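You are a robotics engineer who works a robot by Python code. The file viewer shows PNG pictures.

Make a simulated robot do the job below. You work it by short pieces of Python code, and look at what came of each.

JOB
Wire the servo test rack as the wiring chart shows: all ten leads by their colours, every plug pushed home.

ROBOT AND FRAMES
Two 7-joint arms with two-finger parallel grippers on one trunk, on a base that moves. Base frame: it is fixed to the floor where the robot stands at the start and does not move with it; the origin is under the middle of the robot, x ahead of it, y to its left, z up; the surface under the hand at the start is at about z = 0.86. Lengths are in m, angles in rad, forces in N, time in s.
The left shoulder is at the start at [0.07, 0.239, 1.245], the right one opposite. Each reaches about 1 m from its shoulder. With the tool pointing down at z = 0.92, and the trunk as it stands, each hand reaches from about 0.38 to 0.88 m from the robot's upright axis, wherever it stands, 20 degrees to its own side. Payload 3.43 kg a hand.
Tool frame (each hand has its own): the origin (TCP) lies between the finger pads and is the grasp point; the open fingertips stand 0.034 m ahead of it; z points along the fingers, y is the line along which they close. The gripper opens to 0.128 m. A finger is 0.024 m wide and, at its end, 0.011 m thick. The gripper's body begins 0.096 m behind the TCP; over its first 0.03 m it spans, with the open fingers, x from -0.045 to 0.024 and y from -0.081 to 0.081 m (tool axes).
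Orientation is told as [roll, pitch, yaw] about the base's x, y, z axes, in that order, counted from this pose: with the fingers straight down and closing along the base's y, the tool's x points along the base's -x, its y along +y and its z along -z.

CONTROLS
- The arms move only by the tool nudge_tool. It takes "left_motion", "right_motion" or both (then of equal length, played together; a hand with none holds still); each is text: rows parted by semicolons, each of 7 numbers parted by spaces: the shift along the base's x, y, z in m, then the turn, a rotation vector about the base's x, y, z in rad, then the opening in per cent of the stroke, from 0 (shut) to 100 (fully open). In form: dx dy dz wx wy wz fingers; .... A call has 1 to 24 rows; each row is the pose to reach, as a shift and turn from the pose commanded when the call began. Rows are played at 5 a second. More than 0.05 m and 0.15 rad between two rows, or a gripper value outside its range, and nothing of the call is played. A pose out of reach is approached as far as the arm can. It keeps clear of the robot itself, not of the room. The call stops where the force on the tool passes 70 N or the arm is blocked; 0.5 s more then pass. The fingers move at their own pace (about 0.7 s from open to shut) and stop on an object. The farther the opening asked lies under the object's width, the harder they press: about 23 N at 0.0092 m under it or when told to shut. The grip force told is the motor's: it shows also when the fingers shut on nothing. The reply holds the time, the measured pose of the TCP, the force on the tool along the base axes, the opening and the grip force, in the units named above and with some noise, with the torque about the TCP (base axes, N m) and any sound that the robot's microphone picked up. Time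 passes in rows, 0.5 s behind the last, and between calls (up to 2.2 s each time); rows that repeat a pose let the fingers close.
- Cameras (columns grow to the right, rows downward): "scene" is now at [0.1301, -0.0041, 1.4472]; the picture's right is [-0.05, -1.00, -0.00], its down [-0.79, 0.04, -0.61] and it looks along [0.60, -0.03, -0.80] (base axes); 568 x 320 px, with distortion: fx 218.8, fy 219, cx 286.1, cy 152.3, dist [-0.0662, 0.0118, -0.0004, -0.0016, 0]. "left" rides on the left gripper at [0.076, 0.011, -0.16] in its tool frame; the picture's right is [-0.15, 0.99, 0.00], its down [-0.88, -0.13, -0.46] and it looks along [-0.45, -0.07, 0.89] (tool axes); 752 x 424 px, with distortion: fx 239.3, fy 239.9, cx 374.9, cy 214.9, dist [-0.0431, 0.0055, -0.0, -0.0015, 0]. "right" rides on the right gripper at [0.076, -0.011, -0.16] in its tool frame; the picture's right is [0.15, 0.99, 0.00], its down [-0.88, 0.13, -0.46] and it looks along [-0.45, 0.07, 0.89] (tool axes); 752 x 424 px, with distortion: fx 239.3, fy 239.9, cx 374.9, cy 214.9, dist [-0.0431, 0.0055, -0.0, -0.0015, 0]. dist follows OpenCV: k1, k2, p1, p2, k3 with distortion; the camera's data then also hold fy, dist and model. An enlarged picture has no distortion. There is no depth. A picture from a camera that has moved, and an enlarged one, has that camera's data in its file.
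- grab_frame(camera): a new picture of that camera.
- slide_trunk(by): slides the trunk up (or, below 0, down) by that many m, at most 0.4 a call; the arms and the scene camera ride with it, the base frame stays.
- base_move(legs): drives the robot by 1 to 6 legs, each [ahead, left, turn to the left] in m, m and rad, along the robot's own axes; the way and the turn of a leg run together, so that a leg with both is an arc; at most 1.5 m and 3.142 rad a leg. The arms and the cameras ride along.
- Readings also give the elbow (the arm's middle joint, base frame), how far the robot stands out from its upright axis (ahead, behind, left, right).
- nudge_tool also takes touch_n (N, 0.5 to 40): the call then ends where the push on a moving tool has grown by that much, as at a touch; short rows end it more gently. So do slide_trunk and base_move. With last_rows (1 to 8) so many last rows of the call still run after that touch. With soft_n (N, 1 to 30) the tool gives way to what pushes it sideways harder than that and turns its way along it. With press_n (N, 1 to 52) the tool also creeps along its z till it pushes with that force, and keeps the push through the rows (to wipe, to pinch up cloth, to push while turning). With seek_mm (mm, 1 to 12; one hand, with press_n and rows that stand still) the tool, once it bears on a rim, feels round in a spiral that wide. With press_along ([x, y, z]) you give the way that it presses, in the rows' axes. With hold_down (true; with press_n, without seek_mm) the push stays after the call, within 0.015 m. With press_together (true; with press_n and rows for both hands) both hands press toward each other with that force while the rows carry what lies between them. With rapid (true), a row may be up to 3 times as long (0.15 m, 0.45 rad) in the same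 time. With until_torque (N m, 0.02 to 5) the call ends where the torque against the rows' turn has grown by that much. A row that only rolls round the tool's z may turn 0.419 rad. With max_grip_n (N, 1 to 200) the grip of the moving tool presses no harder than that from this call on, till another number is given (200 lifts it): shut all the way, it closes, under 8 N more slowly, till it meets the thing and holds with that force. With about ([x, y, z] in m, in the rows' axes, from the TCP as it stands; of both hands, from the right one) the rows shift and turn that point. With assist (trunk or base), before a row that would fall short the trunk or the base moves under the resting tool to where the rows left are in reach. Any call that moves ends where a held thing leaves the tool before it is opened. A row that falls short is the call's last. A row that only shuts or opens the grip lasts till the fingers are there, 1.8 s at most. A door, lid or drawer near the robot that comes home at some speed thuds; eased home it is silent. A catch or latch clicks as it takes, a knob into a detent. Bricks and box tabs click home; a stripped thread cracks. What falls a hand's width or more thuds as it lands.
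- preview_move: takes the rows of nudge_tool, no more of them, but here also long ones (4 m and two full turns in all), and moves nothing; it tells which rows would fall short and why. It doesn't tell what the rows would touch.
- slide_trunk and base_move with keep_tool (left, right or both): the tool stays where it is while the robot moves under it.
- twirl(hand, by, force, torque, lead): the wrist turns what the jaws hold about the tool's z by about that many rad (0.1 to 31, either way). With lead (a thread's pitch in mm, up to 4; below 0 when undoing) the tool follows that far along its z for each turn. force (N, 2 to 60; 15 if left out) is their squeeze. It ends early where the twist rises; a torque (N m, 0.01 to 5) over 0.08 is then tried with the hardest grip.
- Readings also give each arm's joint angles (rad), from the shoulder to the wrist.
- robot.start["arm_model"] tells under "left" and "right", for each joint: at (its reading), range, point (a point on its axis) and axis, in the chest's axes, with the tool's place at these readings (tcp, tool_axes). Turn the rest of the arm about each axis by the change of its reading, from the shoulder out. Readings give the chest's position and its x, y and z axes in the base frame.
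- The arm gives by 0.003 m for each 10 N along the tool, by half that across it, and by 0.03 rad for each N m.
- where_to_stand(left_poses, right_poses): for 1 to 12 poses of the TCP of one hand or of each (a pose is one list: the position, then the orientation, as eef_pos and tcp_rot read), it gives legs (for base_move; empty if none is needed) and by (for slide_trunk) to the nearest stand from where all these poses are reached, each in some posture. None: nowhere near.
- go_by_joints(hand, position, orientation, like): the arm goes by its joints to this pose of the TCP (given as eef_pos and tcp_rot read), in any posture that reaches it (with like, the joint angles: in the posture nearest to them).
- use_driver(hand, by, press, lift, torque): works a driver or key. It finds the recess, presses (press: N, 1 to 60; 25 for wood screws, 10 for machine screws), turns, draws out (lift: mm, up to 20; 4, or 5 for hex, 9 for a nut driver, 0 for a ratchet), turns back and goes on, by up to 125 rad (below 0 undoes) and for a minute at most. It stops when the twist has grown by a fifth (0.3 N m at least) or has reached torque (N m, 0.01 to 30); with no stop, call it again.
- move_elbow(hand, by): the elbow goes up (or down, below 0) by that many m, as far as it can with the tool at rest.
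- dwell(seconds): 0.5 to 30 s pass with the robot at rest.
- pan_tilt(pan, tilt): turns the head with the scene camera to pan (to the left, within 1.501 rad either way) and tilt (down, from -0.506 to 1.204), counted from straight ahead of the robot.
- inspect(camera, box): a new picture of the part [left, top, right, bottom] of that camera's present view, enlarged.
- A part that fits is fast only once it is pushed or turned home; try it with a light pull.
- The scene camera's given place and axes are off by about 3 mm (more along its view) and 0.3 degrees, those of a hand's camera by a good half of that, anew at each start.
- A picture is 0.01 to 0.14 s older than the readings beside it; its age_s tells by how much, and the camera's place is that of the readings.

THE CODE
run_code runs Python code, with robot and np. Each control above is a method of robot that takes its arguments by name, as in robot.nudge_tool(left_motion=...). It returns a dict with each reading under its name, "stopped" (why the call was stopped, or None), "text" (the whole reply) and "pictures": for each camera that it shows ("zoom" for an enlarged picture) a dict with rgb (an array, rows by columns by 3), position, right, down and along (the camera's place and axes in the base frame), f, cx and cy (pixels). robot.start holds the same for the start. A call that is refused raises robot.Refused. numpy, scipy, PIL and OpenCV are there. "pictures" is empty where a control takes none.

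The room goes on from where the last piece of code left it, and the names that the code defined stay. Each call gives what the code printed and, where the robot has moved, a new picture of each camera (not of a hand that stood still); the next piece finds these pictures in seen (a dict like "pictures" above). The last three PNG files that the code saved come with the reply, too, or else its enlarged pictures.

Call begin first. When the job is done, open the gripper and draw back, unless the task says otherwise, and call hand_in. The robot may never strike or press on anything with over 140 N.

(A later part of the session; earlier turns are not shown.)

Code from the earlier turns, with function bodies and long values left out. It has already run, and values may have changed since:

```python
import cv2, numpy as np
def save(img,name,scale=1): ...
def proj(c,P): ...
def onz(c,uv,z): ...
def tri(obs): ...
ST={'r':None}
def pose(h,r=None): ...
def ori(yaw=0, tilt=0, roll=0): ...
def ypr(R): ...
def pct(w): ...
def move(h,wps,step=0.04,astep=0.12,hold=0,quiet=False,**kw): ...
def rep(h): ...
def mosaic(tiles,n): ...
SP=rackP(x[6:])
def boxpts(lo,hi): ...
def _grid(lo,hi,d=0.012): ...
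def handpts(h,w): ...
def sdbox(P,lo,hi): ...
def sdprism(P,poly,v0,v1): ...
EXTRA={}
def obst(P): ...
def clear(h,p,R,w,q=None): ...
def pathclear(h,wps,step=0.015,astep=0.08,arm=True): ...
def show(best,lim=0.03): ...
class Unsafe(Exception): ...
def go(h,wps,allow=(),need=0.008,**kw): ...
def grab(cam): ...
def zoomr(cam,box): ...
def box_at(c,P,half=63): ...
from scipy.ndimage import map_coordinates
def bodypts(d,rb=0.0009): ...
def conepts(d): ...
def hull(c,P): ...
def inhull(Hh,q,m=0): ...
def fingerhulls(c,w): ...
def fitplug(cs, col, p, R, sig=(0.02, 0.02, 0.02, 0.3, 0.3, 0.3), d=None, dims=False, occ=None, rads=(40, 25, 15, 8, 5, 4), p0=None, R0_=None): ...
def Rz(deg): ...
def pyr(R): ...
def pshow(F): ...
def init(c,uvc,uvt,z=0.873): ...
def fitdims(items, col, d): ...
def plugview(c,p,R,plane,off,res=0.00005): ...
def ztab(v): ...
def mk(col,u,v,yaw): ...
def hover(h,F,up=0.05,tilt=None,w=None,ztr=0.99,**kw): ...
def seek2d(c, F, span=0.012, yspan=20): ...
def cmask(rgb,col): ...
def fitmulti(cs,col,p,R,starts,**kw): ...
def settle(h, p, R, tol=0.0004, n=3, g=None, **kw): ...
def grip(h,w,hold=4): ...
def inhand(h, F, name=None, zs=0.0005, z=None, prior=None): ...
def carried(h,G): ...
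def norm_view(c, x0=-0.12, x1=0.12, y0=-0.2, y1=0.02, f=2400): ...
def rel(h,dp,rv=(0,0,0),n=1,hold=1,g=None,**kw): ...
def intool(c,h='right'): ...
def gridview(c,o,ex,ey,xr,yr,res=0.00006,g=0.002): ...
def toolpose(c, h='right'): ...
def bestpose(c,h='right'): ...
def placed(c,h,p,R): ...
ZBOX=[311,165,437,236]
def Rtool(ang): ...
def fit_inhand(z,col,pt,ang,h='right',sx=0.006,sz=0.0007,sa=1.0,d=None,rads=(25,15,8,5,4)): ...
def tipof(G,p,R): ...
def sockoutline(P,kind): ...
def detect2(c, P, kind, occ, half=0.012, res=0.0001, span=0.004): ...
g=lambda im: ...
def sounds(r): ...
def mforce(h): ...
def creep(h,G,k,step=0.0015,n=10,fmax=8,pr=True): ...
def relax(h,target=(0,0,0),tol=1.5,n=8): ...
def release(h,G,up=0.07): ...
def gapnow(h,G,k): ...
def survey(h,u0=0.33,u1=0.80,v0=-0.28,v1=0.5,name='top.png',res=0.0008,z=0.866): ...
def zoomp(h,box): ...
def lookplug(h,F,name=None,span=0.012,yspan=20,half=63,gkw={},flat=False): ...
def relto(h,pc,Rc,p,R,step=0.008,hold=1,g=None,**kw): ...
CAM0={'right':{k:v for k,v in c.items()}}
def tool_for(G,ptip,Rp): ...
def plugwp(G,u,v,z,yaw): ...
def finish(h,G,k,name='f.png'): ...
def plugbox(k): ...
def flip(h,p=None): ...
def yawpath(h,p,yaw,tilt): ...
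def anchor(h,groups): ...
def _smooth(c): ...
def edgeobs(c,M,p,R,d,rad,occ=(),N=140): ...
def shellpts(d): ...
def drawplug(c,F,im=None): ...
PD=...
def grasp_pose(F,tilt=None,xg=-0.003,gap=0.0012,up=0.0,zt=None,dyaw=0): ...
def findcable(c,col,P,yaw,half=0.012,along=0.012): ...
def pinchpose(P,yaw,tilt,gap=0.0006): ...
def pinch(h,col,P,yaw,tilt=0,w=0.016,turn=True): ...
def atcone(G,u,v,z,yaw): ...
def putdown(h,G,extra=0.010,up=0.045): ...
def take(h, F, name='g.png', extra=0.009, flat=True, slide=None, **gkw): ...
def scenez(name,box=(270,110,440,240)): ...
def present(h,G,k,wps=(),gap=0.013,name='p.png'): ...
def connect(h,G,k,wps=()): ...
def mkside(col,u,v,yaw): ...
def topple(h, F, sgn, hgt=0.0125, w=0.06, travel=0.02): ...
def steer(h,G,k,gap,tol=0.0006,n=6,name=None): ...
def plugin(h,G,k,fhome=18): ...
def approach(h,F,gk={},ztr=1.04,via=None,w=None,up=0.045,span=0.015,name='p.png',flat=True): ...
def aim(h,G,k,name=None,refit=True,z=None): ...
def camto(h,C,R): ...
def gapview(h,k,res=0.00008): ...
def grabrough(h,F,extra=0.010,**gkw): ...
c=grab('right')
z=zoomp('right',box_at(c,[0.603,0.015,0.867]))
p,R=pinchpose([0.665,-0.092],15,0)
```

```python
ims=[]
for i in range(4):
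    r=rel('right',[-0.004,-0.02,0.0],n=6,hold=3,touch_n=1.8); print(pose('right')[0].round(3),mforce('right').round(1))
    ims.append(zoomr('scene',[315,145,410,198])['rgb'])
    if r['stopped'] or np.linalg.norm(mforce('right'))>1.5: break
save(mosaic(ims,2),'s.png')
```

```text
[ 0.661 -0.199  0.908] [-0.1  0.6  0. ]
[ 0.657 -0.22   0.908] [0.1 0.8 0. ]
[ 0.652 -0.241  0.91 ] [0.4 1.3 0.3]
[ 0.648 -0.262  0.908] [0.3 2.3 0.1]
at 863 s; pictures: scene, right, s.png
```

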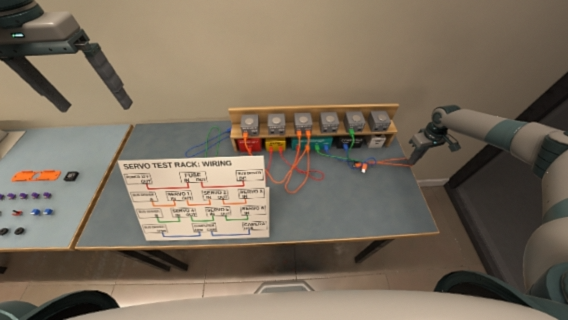

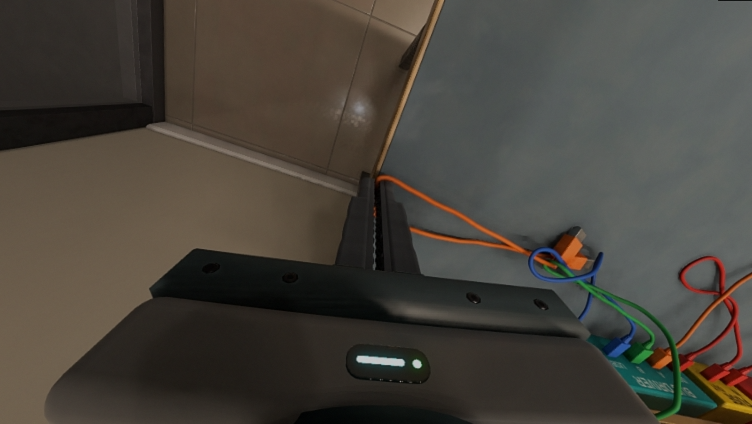

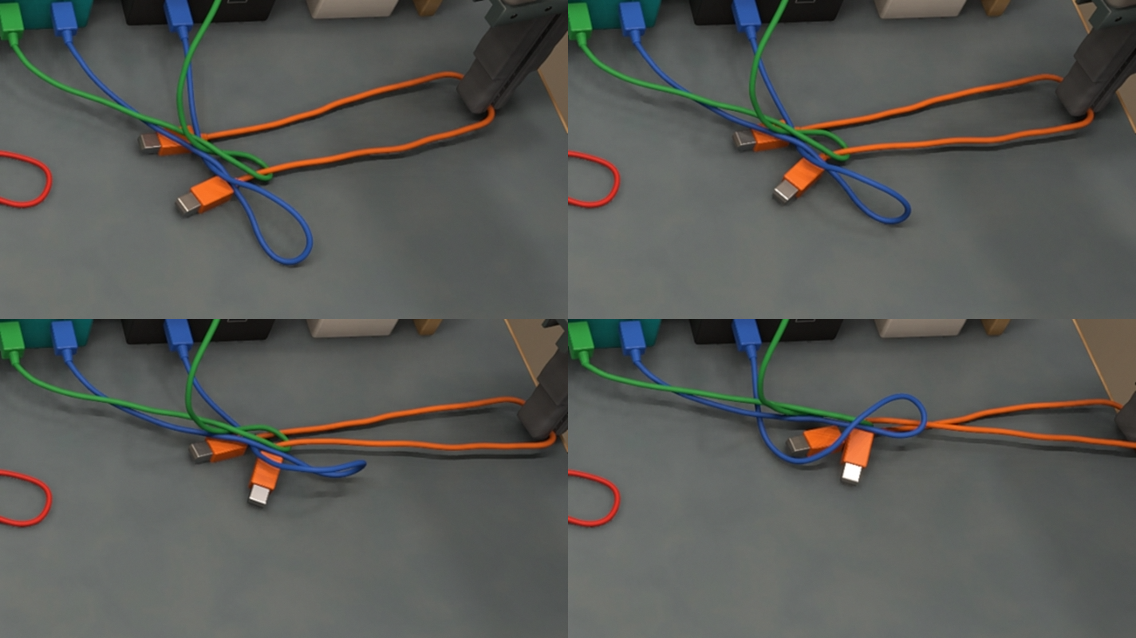

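```python
rel('right',[0.004,0.05,0.0],n=10,hold=1); rel('right',[0.0,0.06,-0.008],n=12,hold=2); print(mforce('right').round(1))
move('right',[(None,None,pct(0.016))],hold=4,quiet=True); rel('right',[0,0,0.05],n=4,hold=1)
go('right',[([0.66,-0.05,1.02],ori(10,0),100),([0.67,0.03,1.05],ori(0,0))],hold=1,allow=('plug',))
c=survey('right',u0=0.48,u1=0.76,v0=-0.2,v1=0.2,res=0.0004,z=0.865)
z=zoomp('right',box_at(c,[0.61,0.03,0.867])); save(z['rgb'][::-1,::-1],'a.png',1.3)
```

```text
[ 0.1 -0.3  0. ]
clearance {}
right t=874 p [0.6725 0.0272 1.0512] ypr [-0.4  0.2  0. ] F [-0.2  1.3  0.5] w 0.1279 g 0.1 elb [ 0.44 -0.21  1.37] q [ 1.42  0.74 -1.69  1.61  1.44 -1.35  0.91]
at 874 s; pictures: scene, right, top.png, a.png
```

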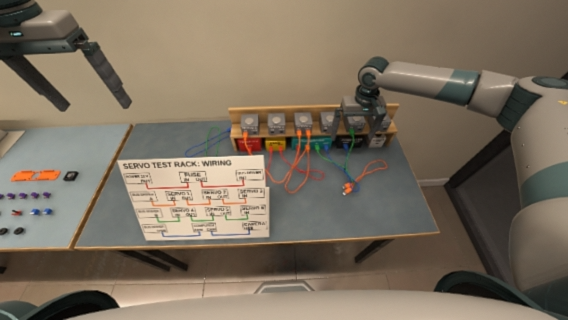

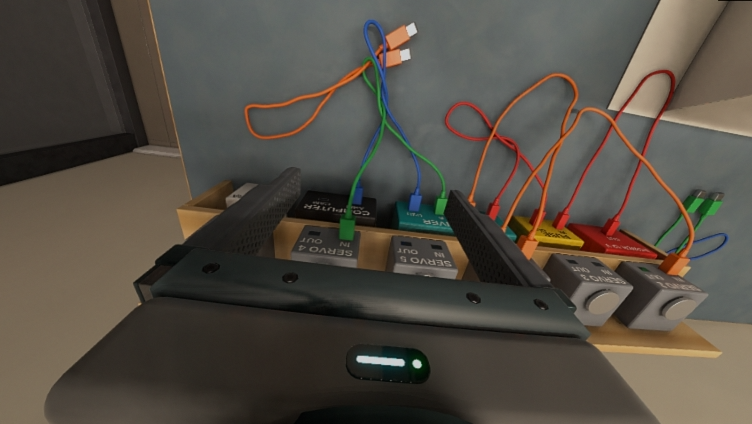

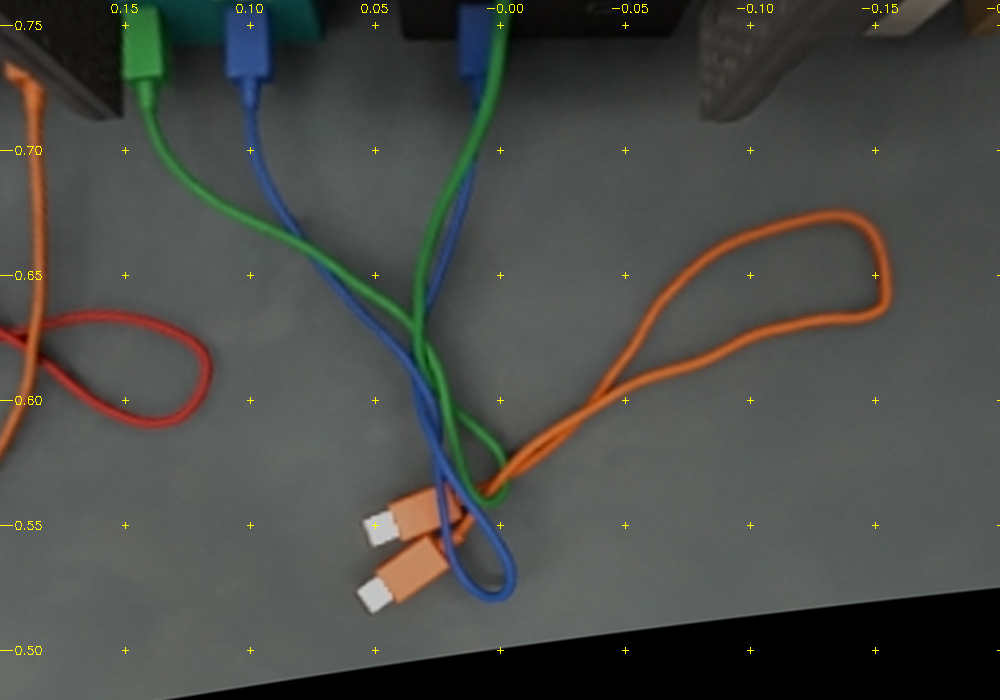

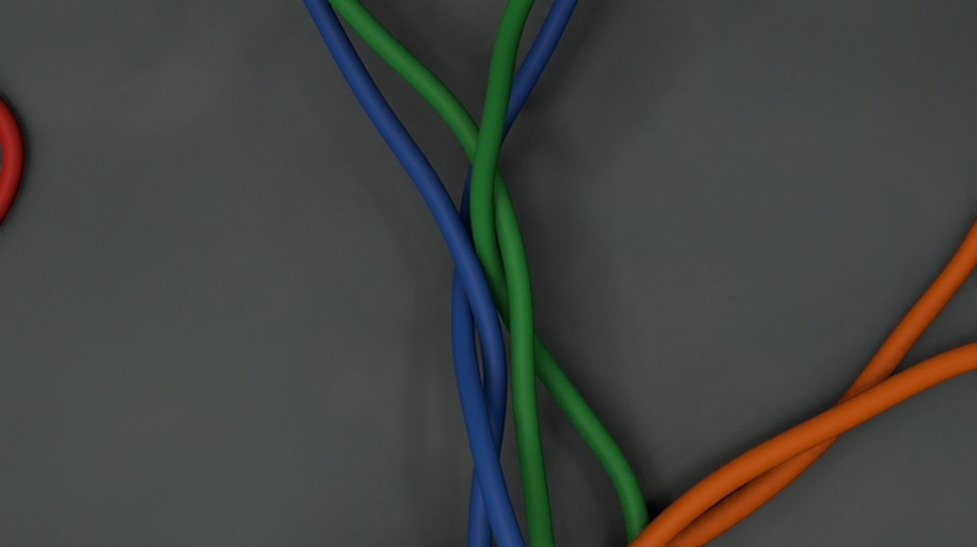

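```python
z=zoomp('right',box_at(c,[0.555,0.015,0.867])); save(z['rgb'][::-1,::-1],'a.png',1.2)
go('right',[([0.60,0.0,1.02],ori(40,10)),([0.54,0.03,0.96],ori(80,30))],hold=1,allow=('plug',))
c=grab('right'); zb=zoomp('right',box_at(c,[0.555,0.015,0.867])); save(zb['rgb'][::-1,::-1],'b.png',1.2)
go('right',[([0.56,0.02,1.0],ori(40,30)),([0.59,0.02,0.97],ori(0,35))],hold=1,allow=('plug',))
c=grab('right'); zc=zoomp('right',box_at(c,[0.555,0.015,0.867])); save(zc['rgb'][::-1,::-1],'c.png',1.2)
```

```text
clearance {}
right t=877 p [0.5392 0.0341 0.9575] ypr [80.2 30.   0.1] F [-0.1  0.2 -0.1] w 0.1279 g 0.1 elb [ 0.32 -0.3   1.33] q [ 1.18  1.07 -1.8   1.89  1.54 -0.66 -0.69]
clearance {}
right t=880 p [0.5891 0.0199 0.9727] ypr [ 0.1 34.9 -0.2] F [0.2 1.2 0. ] w 0.1279 g 0.0 elb [ 0.31 -0.28  1.25] q [ 0.86  0.96 -1.47  2.14  0.35 -1.23  1.39]
at 880 s; pictures: scene, right, a.png, b.png, c.png
```

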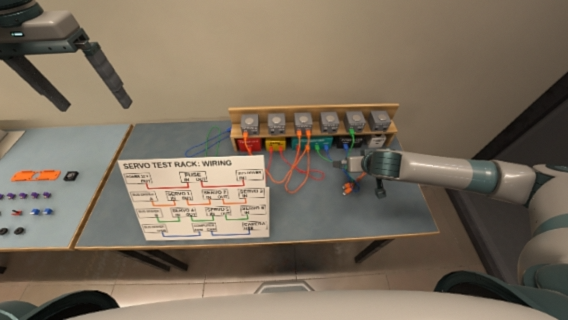

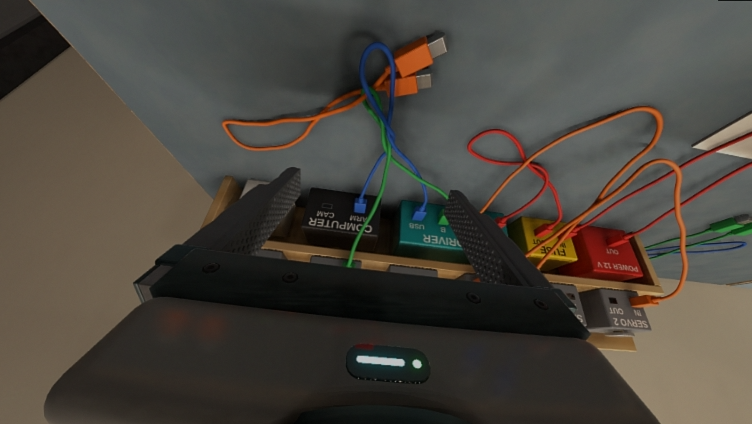

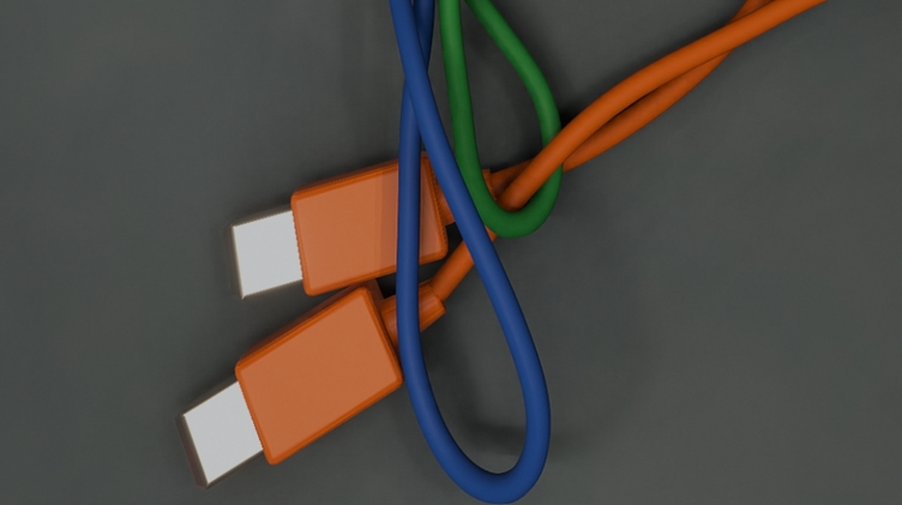

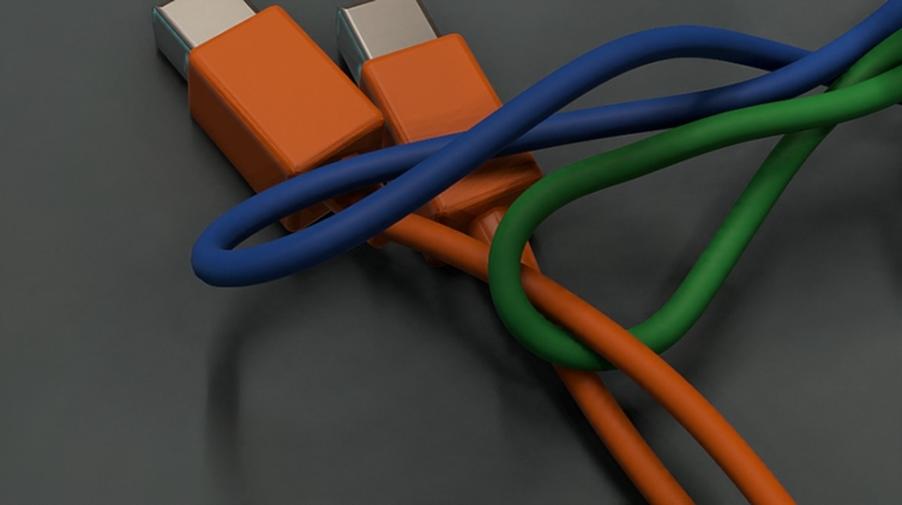

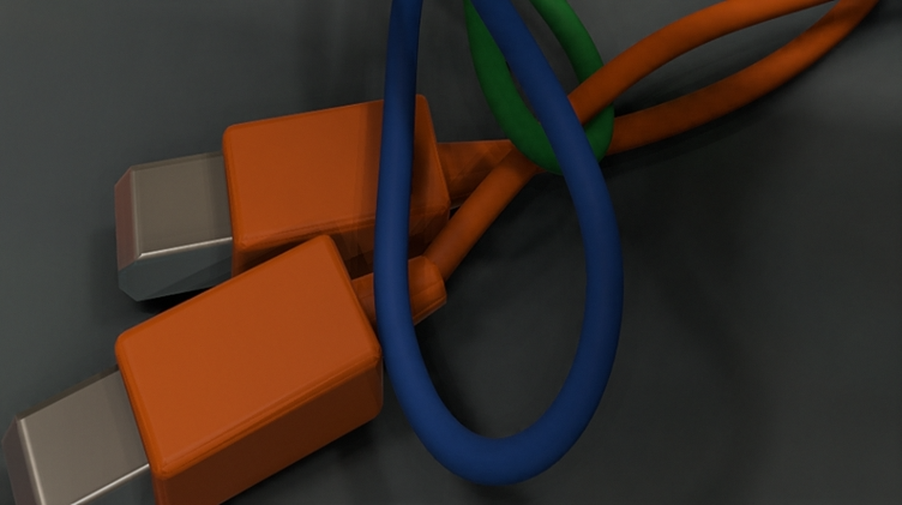

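```python
def unflip(c,x,y,s=1.2): H_,W_=c['rgb'].shape[:2]; return np.array([W_-1-x/s,H_-1-y/s])
print('blue apex',tri([(z,unflip(z,500,489)),(zb,unflip(zb,206,262)),(zc,unflip(zc,497,469))]))
def curve3d(ca,pts,cb,col,zr=(0.86,0.92)):
    M=cmask(cb['rgb'],col)
    for x,y in pts:
        zz=np.arange(zr[0],zr[1],0.0005); P=np.array([onz(ca,unflip(ca,x,y),t) for t in zz]); uv=proj(cb,P); v=map_coordinates(M,[uv[:,1],uv[:,0]],order=1)
        runs=np.split(np.where(v>0.5)[0],np.where(np.diff(np.where(v>0.5)[0])>1)[0]+1)
        print((x,y),[P[r].mean(0).round(4).tolist() for r in runs if len(r)])
curve3d(z,[(412,380),(535,400),(409,250),(490,270)],zb,'blue')
curve3d(z,[(455,100),(470,170),(545,110)],zb,'green')
```

```text
blue apex (array([0.5246568 , 0.00384256, 0.88059113]), [11.817580633671179, 1.762793779833034, 17.978025895210752])
(412, 380) [[0.5339, 0.018, 0.8622], [0.536, 0.0181, 0.8737]]
(535, 400) [[0.5403, -0.0017, 0.8965], [0.542, -0.0011, 0.906]]
(409, 250) [[0.5544, 0.0215, 0.8745]]
(490, 270) [[0.5568, 0.0079, 0.9002]]
(455, 100) [[0.5786, 0.0168, 0.8832]]
(470, 170) [[0.5686, 0.0127, 0.8837]]
(545, 110) [[0.5788, 0.0003, 0.874], [0.5807, 0.0022, 0.9087]]
at 880 s; pictures: none, as the robot has not moved
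```

```python
def tipwp(u,v,z,yaw=0,tilt=0):
    R=ori(yaw,tilt); return np.array([u,v,z])-R[:,2]*0.0345,R
go('right',[(*tipwp(0.55,0.0,0.95,10),pct(0.028)),tipwp(0.54,0.001,0.915,10)],hold=1,allow=('table',))
go('right',[tipwp(0.54,0.001,0.881,10)],step=0.008,hold=1,allow=('table',))
move('right',[(None,None,0)],hold=4)
if ST['r']['right_gripper_width']>0.0015:
    go('right',[tipwp(0.54,0.005,0.90,10),tipwp(0.535,0.06,0.905,0),tipwp(0.545,0.125,0.895,-25),tipwp(0.545,0.13,0.872,-25)],step=0.008,hold=1,allow=('table',),touch_n=2.5)
    move('right',[(None,None,pct(0.02))],hold=4,quiet=True); rel('right',[0,0,0.06],n=5,hold=1)
scenez('s.png',(290,130,420,220))
```

```text
clearance {}
right t=882 p [ 0.5382 -0.002   0.9475] ypr [ 9.8  0.1 -0.2] F [-0.2  0.3 -0.3] w 0.0276 g 0.0 elb [ 0.35 -0.27  1.28] q [ 1.04  0.93 -1.53  1.93  1.13 -1.33  0.89]
clearance {}
right t=884 p [0.542  0.0015 0.9169] ypr [10.3 -0.   0.3] F [-0.3 -0.4 -0.1] w 0.0276 g 0.0 elb [ 0.35 -0.26  1.26] q [ 1.    0.9  -1.54  1.86  1.1  -1.28  0.86]
right t=885 p [0.5421 0.0014 0.9158] ypr [10.3 -0.1  0.3] F [-1.1 -0.1  0.4] w 0.0034 g 23.2 elb [ 0.35 -0.26  1.26] q [ 1.    0.9  -1.54  1.86  1.1  -1.28  0.86]
clearance {'finger/table': 12}
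STOPPED stopped in row 14 (right hand): the force on the tool changed by as much as was asked; the commanded pose now lies on the row's line, as far along as the tool got
right t=890 p [0.539  0.0793 0.9377] ypr [-7.9 -0.1 -0.3] F [ 1.9 -0.8 -1.3] w 0.0034 g 23.1 elb [ 0.39 -0.22  1.24] q [ 1.    0.76 -1.48  1.92  1.07 -1.42  1.33]
at 893 s; pictures: scene, right, s.png
```

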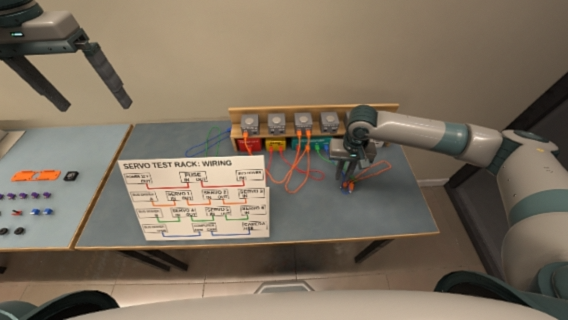

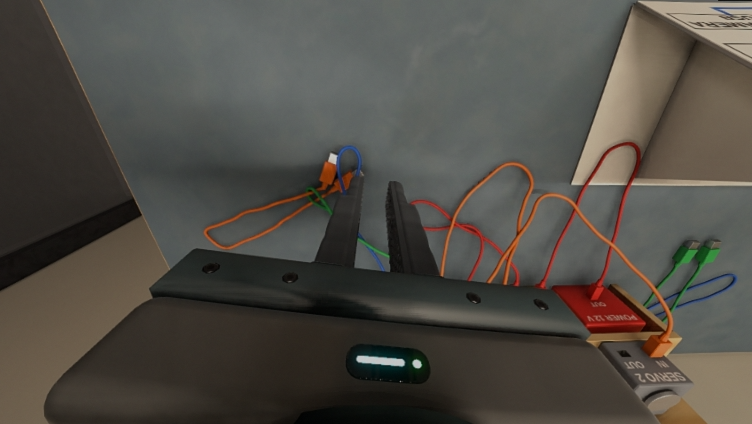

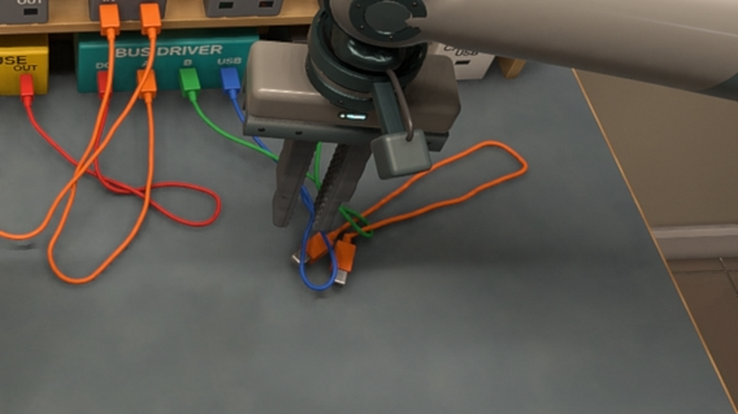

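```python
go('right',[([0.62,0.04,1.02],ori(0,5),100),([0.66,0.04,1.02],ori(0,0))],hold=1,allow=('plug',))
c=survey('right',u0=0.48,u1=0.76,v0=-0.2,v1=0.2,res=0.0004,z=0.865)
z=zoomp('right',box_at(c,[0.555,0.025,0.867])); save(z['rgb'][::-1,::-1],'a.png',1.2)
```

```text
clearance {}
right t=895 p [0.6596 0.0406 1.0226] ypr [-0.1  0.2  0.6] F [-0.8  0.  -0.7] w 0.128 g 0.0 elb [ 0.42 -0.2   1.3 ] q [ 1.18  0.73 -1.4   1.63  1.28 -1.48  0.9 ]
at 895 s; pictures: scene, right, top.png, a.png
```

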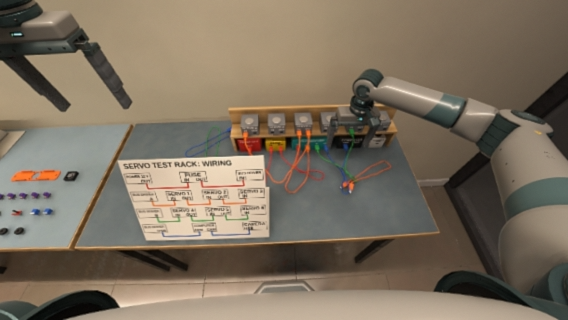

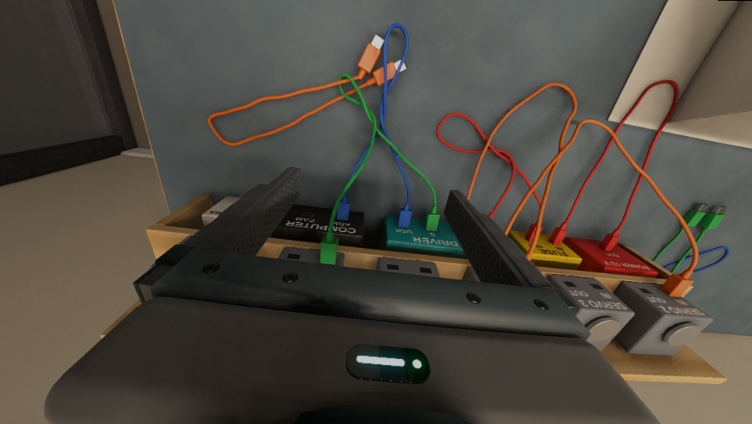

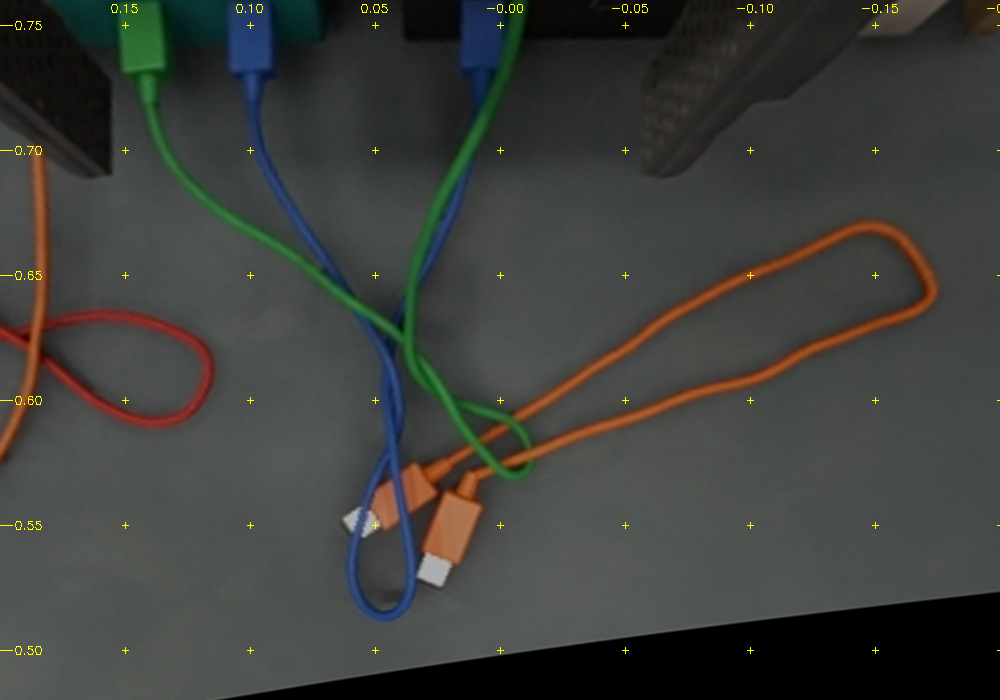

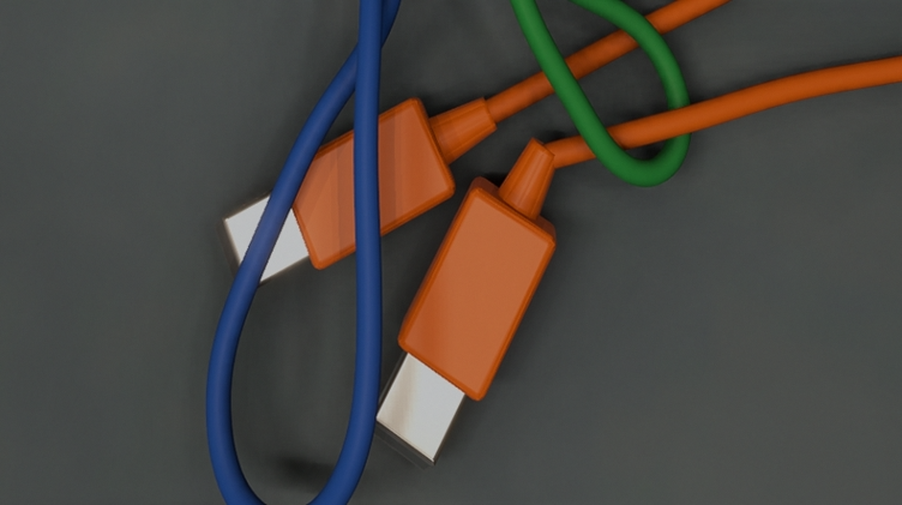

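```python
rep('right'); rep('left')
c=grab('right'); save(c['rgb'][::-1,::-1],'a.png',1.5)
_=survey('right',0.46,0.76,-0.20,0.22,name='top.png',res=0.0004)
s=grab('scene'); save(s['rgb'],'s.png',2)
```

```text
right t=895 p [0.6596 0.0406 1.0226] ypr [-0.1  0.2  0.6] F [-0.8  0.  -0.7] w 0.128 g 0.0 elb [ 0.42 -0.2   1.3 ] q [ 1.18  0.73 -1.4   1.63  1.28 -1.48  0.9 ]
left t=895 p [0.5163 0.6765 1.3621] ypr [ 0.2  0.2 -0. ] F [ 0.2 -0.2 -0.2] w 0.1282 g 0.1 elb [0.29 0.91 1.49] q [ 1.89  1.14 -1.46  2.01  1.87 -1.87  0.91]
at 895 s; pictures: a.png, top.png, s.png
```

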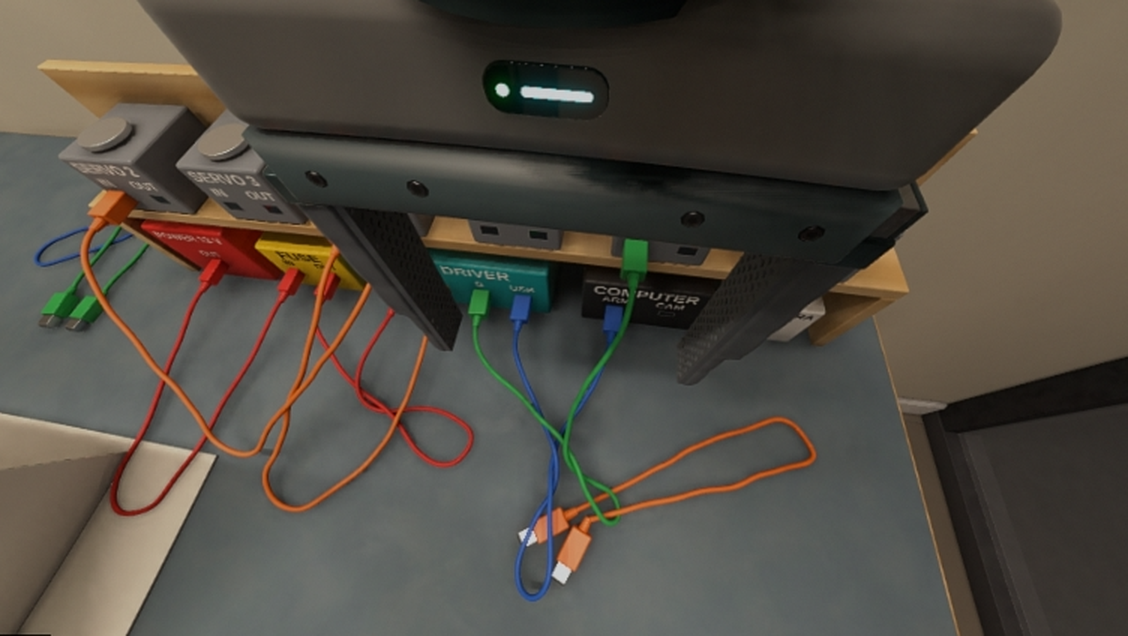

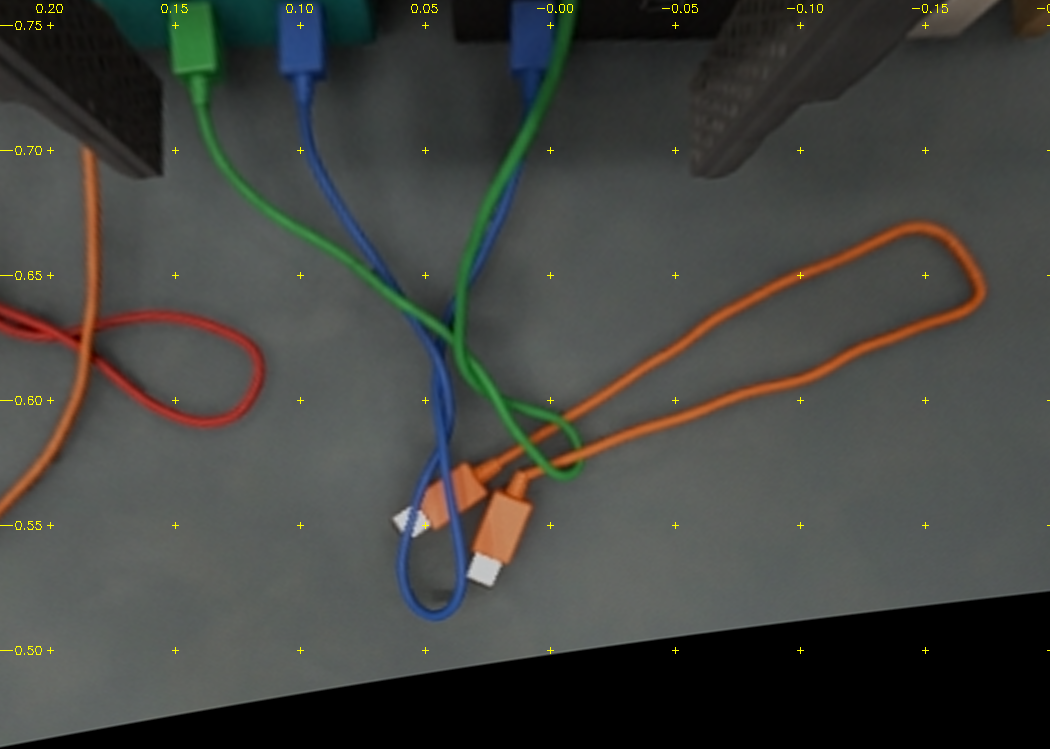

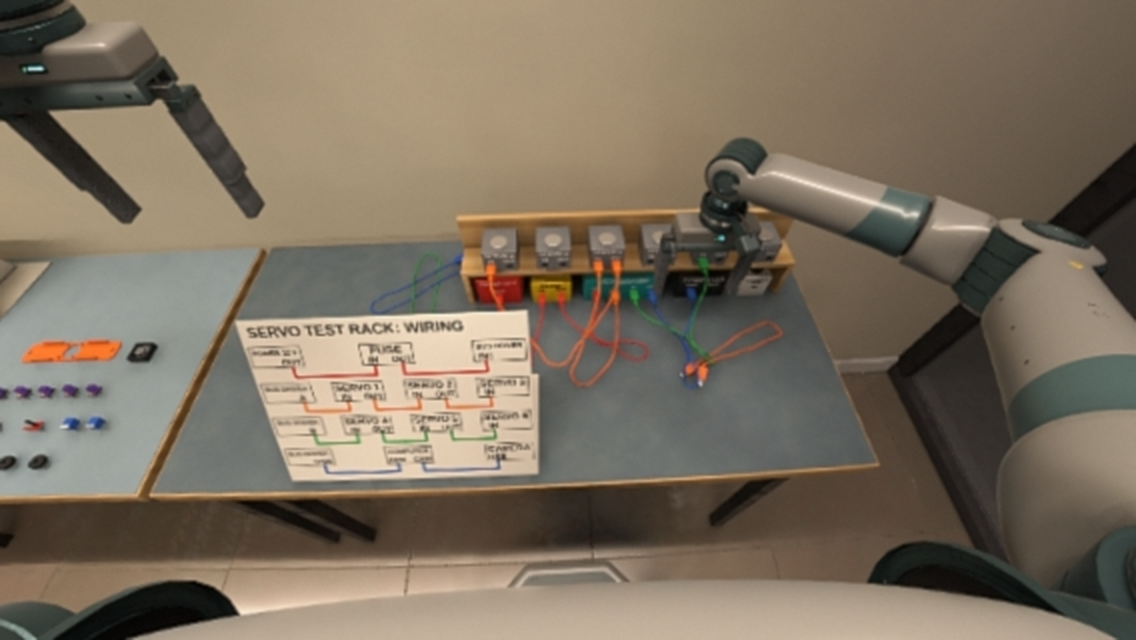

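```python
h='right'
d=np.array(PD['sv']); FB=dict(col='green',d=d,p=SP['B']+[-d[0]/2,0,0],R=np.eye(3))
p,R=grasp_pose(FB,tilt=18,zt=FB['p'][2]-d[2]/2)
print(p,SP['B'])
bx=EXTRA.pop('plugB')
ph=p-R[:,2]*0.05
go(h,[([0.64,0.10,1.04],R,pct(0.024)),(p-R[:,2]*0.12+[-0.02,0,0],R),(ph,R)],hold=1,allow=('table','plug'),step=0.02)
pp,RR=pose(h); z=zoomp(h,box_at(placed(CAM0[h],h,pp,RR),FB['p']))
F=fitplug([z],'green',FB['p'],np.eye(3),d=d,sig=(0.01,0.01,0.0005,0.02,0.02,0.02),occ=[fingerhulls(z,0.024)],rads=(20,10,6,4)); pshow(F); F['cam']=z
save(drawplug(z,F)[::-1,::-1],'p.png')
show(clear(h,p,R,0.024))
```

```text
[0.71943891 0.1343     0.91981965] [0.7459 0.1343 0.8884]
clearance {'finger/plug1o': 8, 'finger/rack': 14}
right t=898 p [0.7023 0.1342 0.9662] ypr [ 0.1 17.8 -0.5] F [ 0.7 -0.1  0.2] w 0.0243 g 0.0 elb [ 0.44 -0.14  1.25] q [ 1.1   0.56 -1.48  1.63  0.87 -1.31  1.14]
green p [0.7331 0.1329 0.8885] yaw/up/roll [ 1.7  0.1 -0.4] n 127 inl 90 rms 0.79
clearance {'finger/rack': 3, 'finger/plug1o': 8, 'finger/plugUSB': 9, 'finger/plugA': 9, 'body/rack': 11, 'finger/table': 23, 'body/plug1o': 28, 'body/plug1i': 29}
at 898 s; pictures: scene, right, p.png
```

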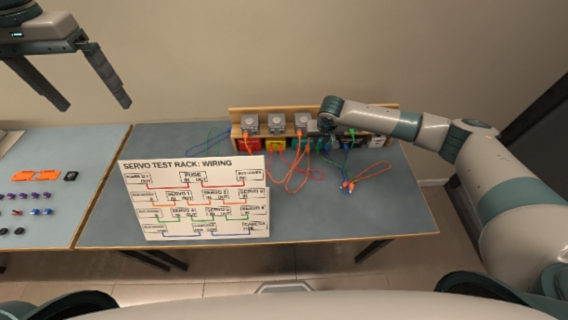

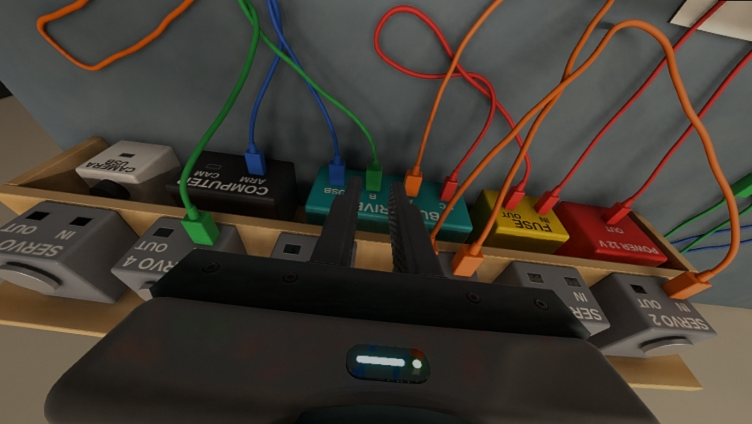

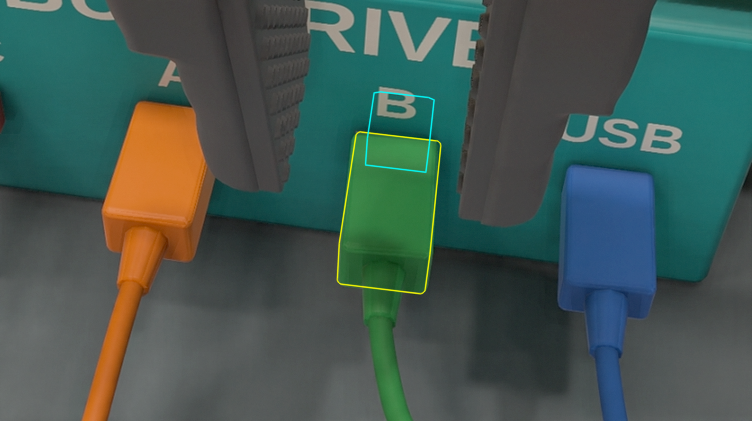

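```python
F['R']=np.eye(3); F['p'][1]=0.1333
p,R=grasp_pose(F,tilt=18,xg=-0.005,zt=F['p'][2]-d[2]/2)
relto(h,*z['tcp'],p-R[:,2]*0.015,R,step=0.008,hold=1)
z=zoomp(h,ZBOX); F2=fitplug([z],'green',F['p'],np.eye(3),d=d,sig=(0.01,0.01,0.0005,0.02,0.02,0.02),occ=[fingerhulls(z,0.024)],rads=(15,10,6,4)); pshow(F2)
F2['R']=np.eye(3); p,R=grasp_pose(F2,tilt=18,xg=-0.005,zt=F2['p'][2]-d[2]/2)
relto(h,*z['tcp'],p,R,step=0.004,hold=2,touch_n=5); rep(h)
move(h,[(None,None,0)],hold=4)
z=zoomr(h,ZBOX); pb,Rb=bestpose(z,h)
HB=fit_inhand(z,'green',Rb.T@(F2['p']-pb),ypr(Rb)[1],h,sz=0.0005,sa=0.3)
save(drawplug(intool(z,h),dict(HB,p=HB['pt'],R=HB['Rt']))[::-1,::-1][:,176:576],'g.png')
print(relax(h))
print(creep(h,HB,'B',step=-0.002,n=14,fmax=20))
```

```text
green p [0.7337 0.1342 0.8886] yaw/up/roll [ 1.4  0.4 -0.8] n 127 inl 76 rms 0.88
right t=901 p [0.7174 0.1317 0.9202] ypr [ 0.2 18.2  0.4] F [ 0.3  0.3 -0.5] w 0.0243 g 0.0 elb [ 0.44 -0.13  1.23] q [ 1.04  0.52 -1.48  1.49  0.84 -1.2   1.08]
right t=902 p [0.7188 0.1333 0.9208] ypr [ 0.5 18.   0.5] F [-0.7  3.1  1. ] w 0.0152 g 23.4 elb [ 0.44 -0.13  1.23] q [ 1.04  0.52 -1.48  1.49  0.84 -1.19  1.08]
in hand mm [-5.3  0.  35.2] ang 18.1 shift [0.8 0.1] nf/nr 53 27 rms 0.62
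[-0.31616294 -0.006403   -0.2       ]
gap:F  -14.7:5,0,-0 | -14.6:8,0,0 | -11.3:9,1,-1 | -7.3:2,-0,1 | -2.7:0,-1,-0 | -2.1:-1,-0,-0 | 0.4:0,-1,1 | 1.6:0,-1,0 | 3.8:-0,0,1 | 5.6:-0,-0,-0 | 7.9:-1,-0,0 | 11.5:0,-0,-1 | 13.2:0,1,-0 | 14.2:1,-0,0
(np.float64(14.240334254806864), array([ 0.80001184, -0.4582369 ,  0.1       ]))
at 916 s; pictures: scene, right, g.png
```

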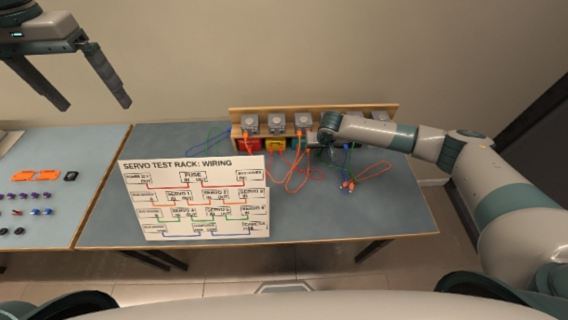

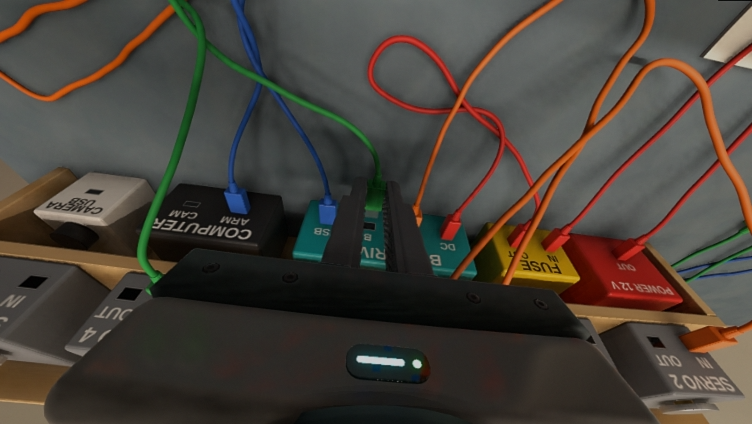

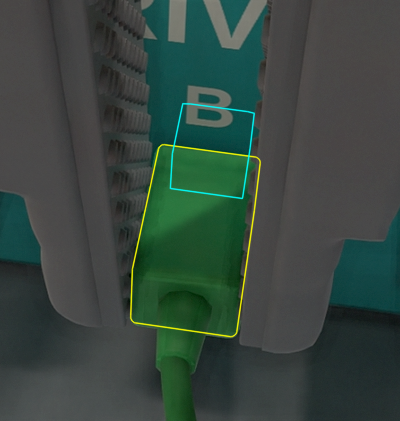

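```python
go(h,[plugwp(HB,0.69,0.125,0.90,-10),plugwp(HB,0.675,0.07,0.897,-25),plugwp(HB,0.67,0.02,0.892,-30)],step=0.01,astep=0.06,hold=1,allow=('table','plug'),touch_n=4)
c=grab(h); save(c['rgb'][::-1,::-1],'a.png',1.5)
scenez('s.png',(300,130,410,210))
```

```text
clearance {'finger/plugUSB': 11, 'finger/plugA': 17}
right t=921 p [0.6561 0.0291 0.9239] ypr [-30.   18.   -0.3] F [0.1 1.1 0. ] w 0.0152 g 23.0 elb [ 0.39 -0.2   1.23] q [ 0.96  0.7  -1.42  1.7   0.76 -1.39  1.6 ]
at 921 s; pictures: scene, right, a.png, s.png
```

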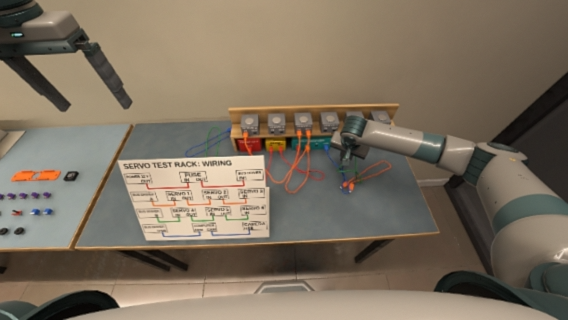

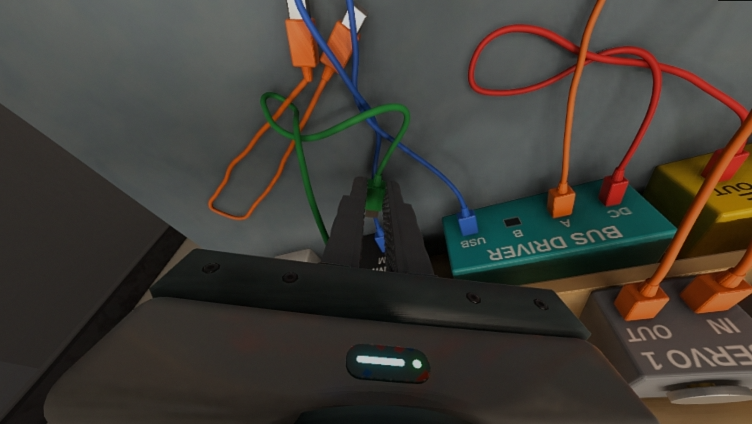

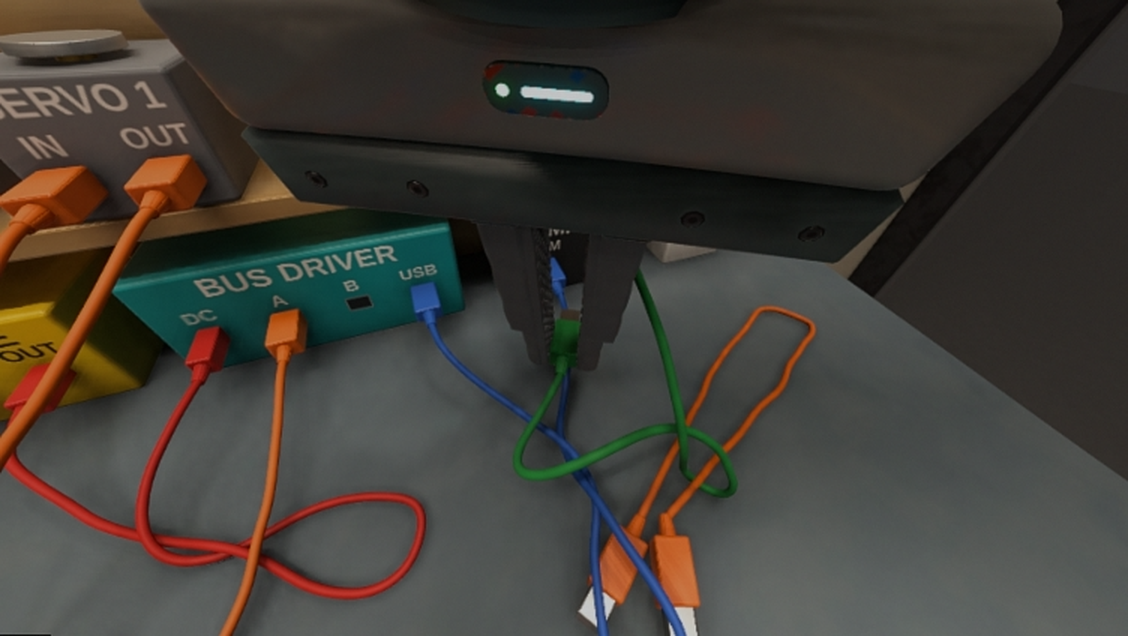

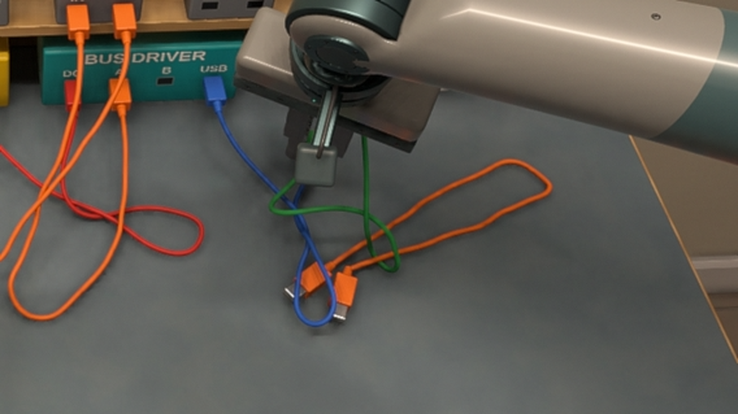

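```python
z=zoomr(h,[215,20,425,170]); save(z['rgb'][::-1,::-1],'a.png',1.4); za=z
zs=zoomr('scene',[335,155,385,195]); save(zs['rgb'],'s.png',1.6)
print(z['rgb'].shape,zs['rgb'].shape)
```

```text
(421, 752, 3) (319, 568, 3)
at 921 s; pictures: a.png, s.png
```

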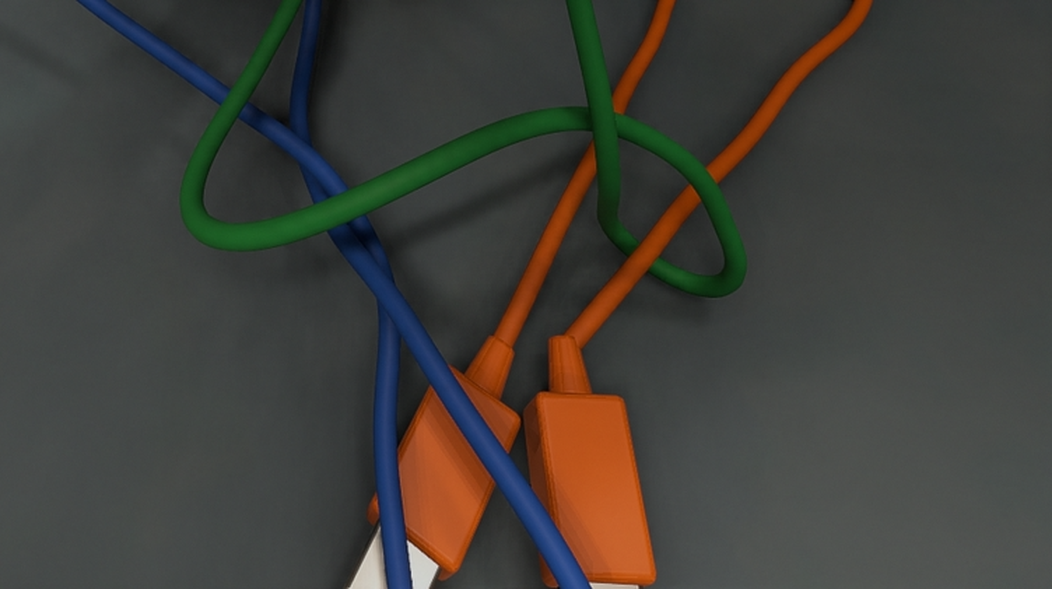

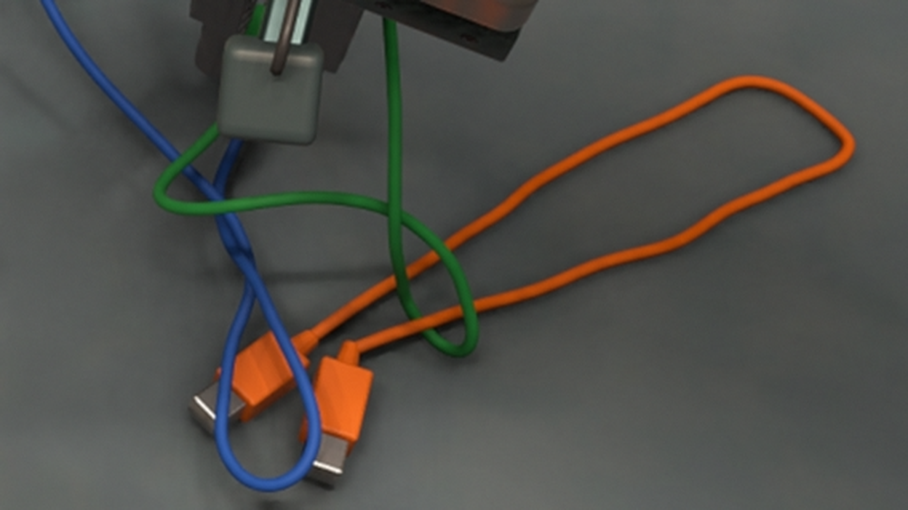

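```python
go(h,[plugwp(HB,0.675,-0.01,0.885,-35),plugwp(HB,0.678,-0.04,0.876,-35)],step=0.008,astep=0.06,hold=1,allow=('table','plug'),touch_n=4)
c=grab(h); save(c['rgb'][::-1,::-1],'a.png',1.5)
scenez('s.png',(320,135,400,200))
```

```text
clearance {'finger/table': 11, 'finger/plugARM': 19}
right t=924 p [ 0.6659 -0.0298  0.9093] ypr [-35.1  18.1  -0. ] F [1.6 2.9 0.7] w 0.0152 g 23.1 elb [ 0.37 -0.22  1.23] q [ 0.93  0.77 -1.38  1.63  0.77 -1.32  1.57]
at 924 s; pictures: scene, right, a.png, s.png
```

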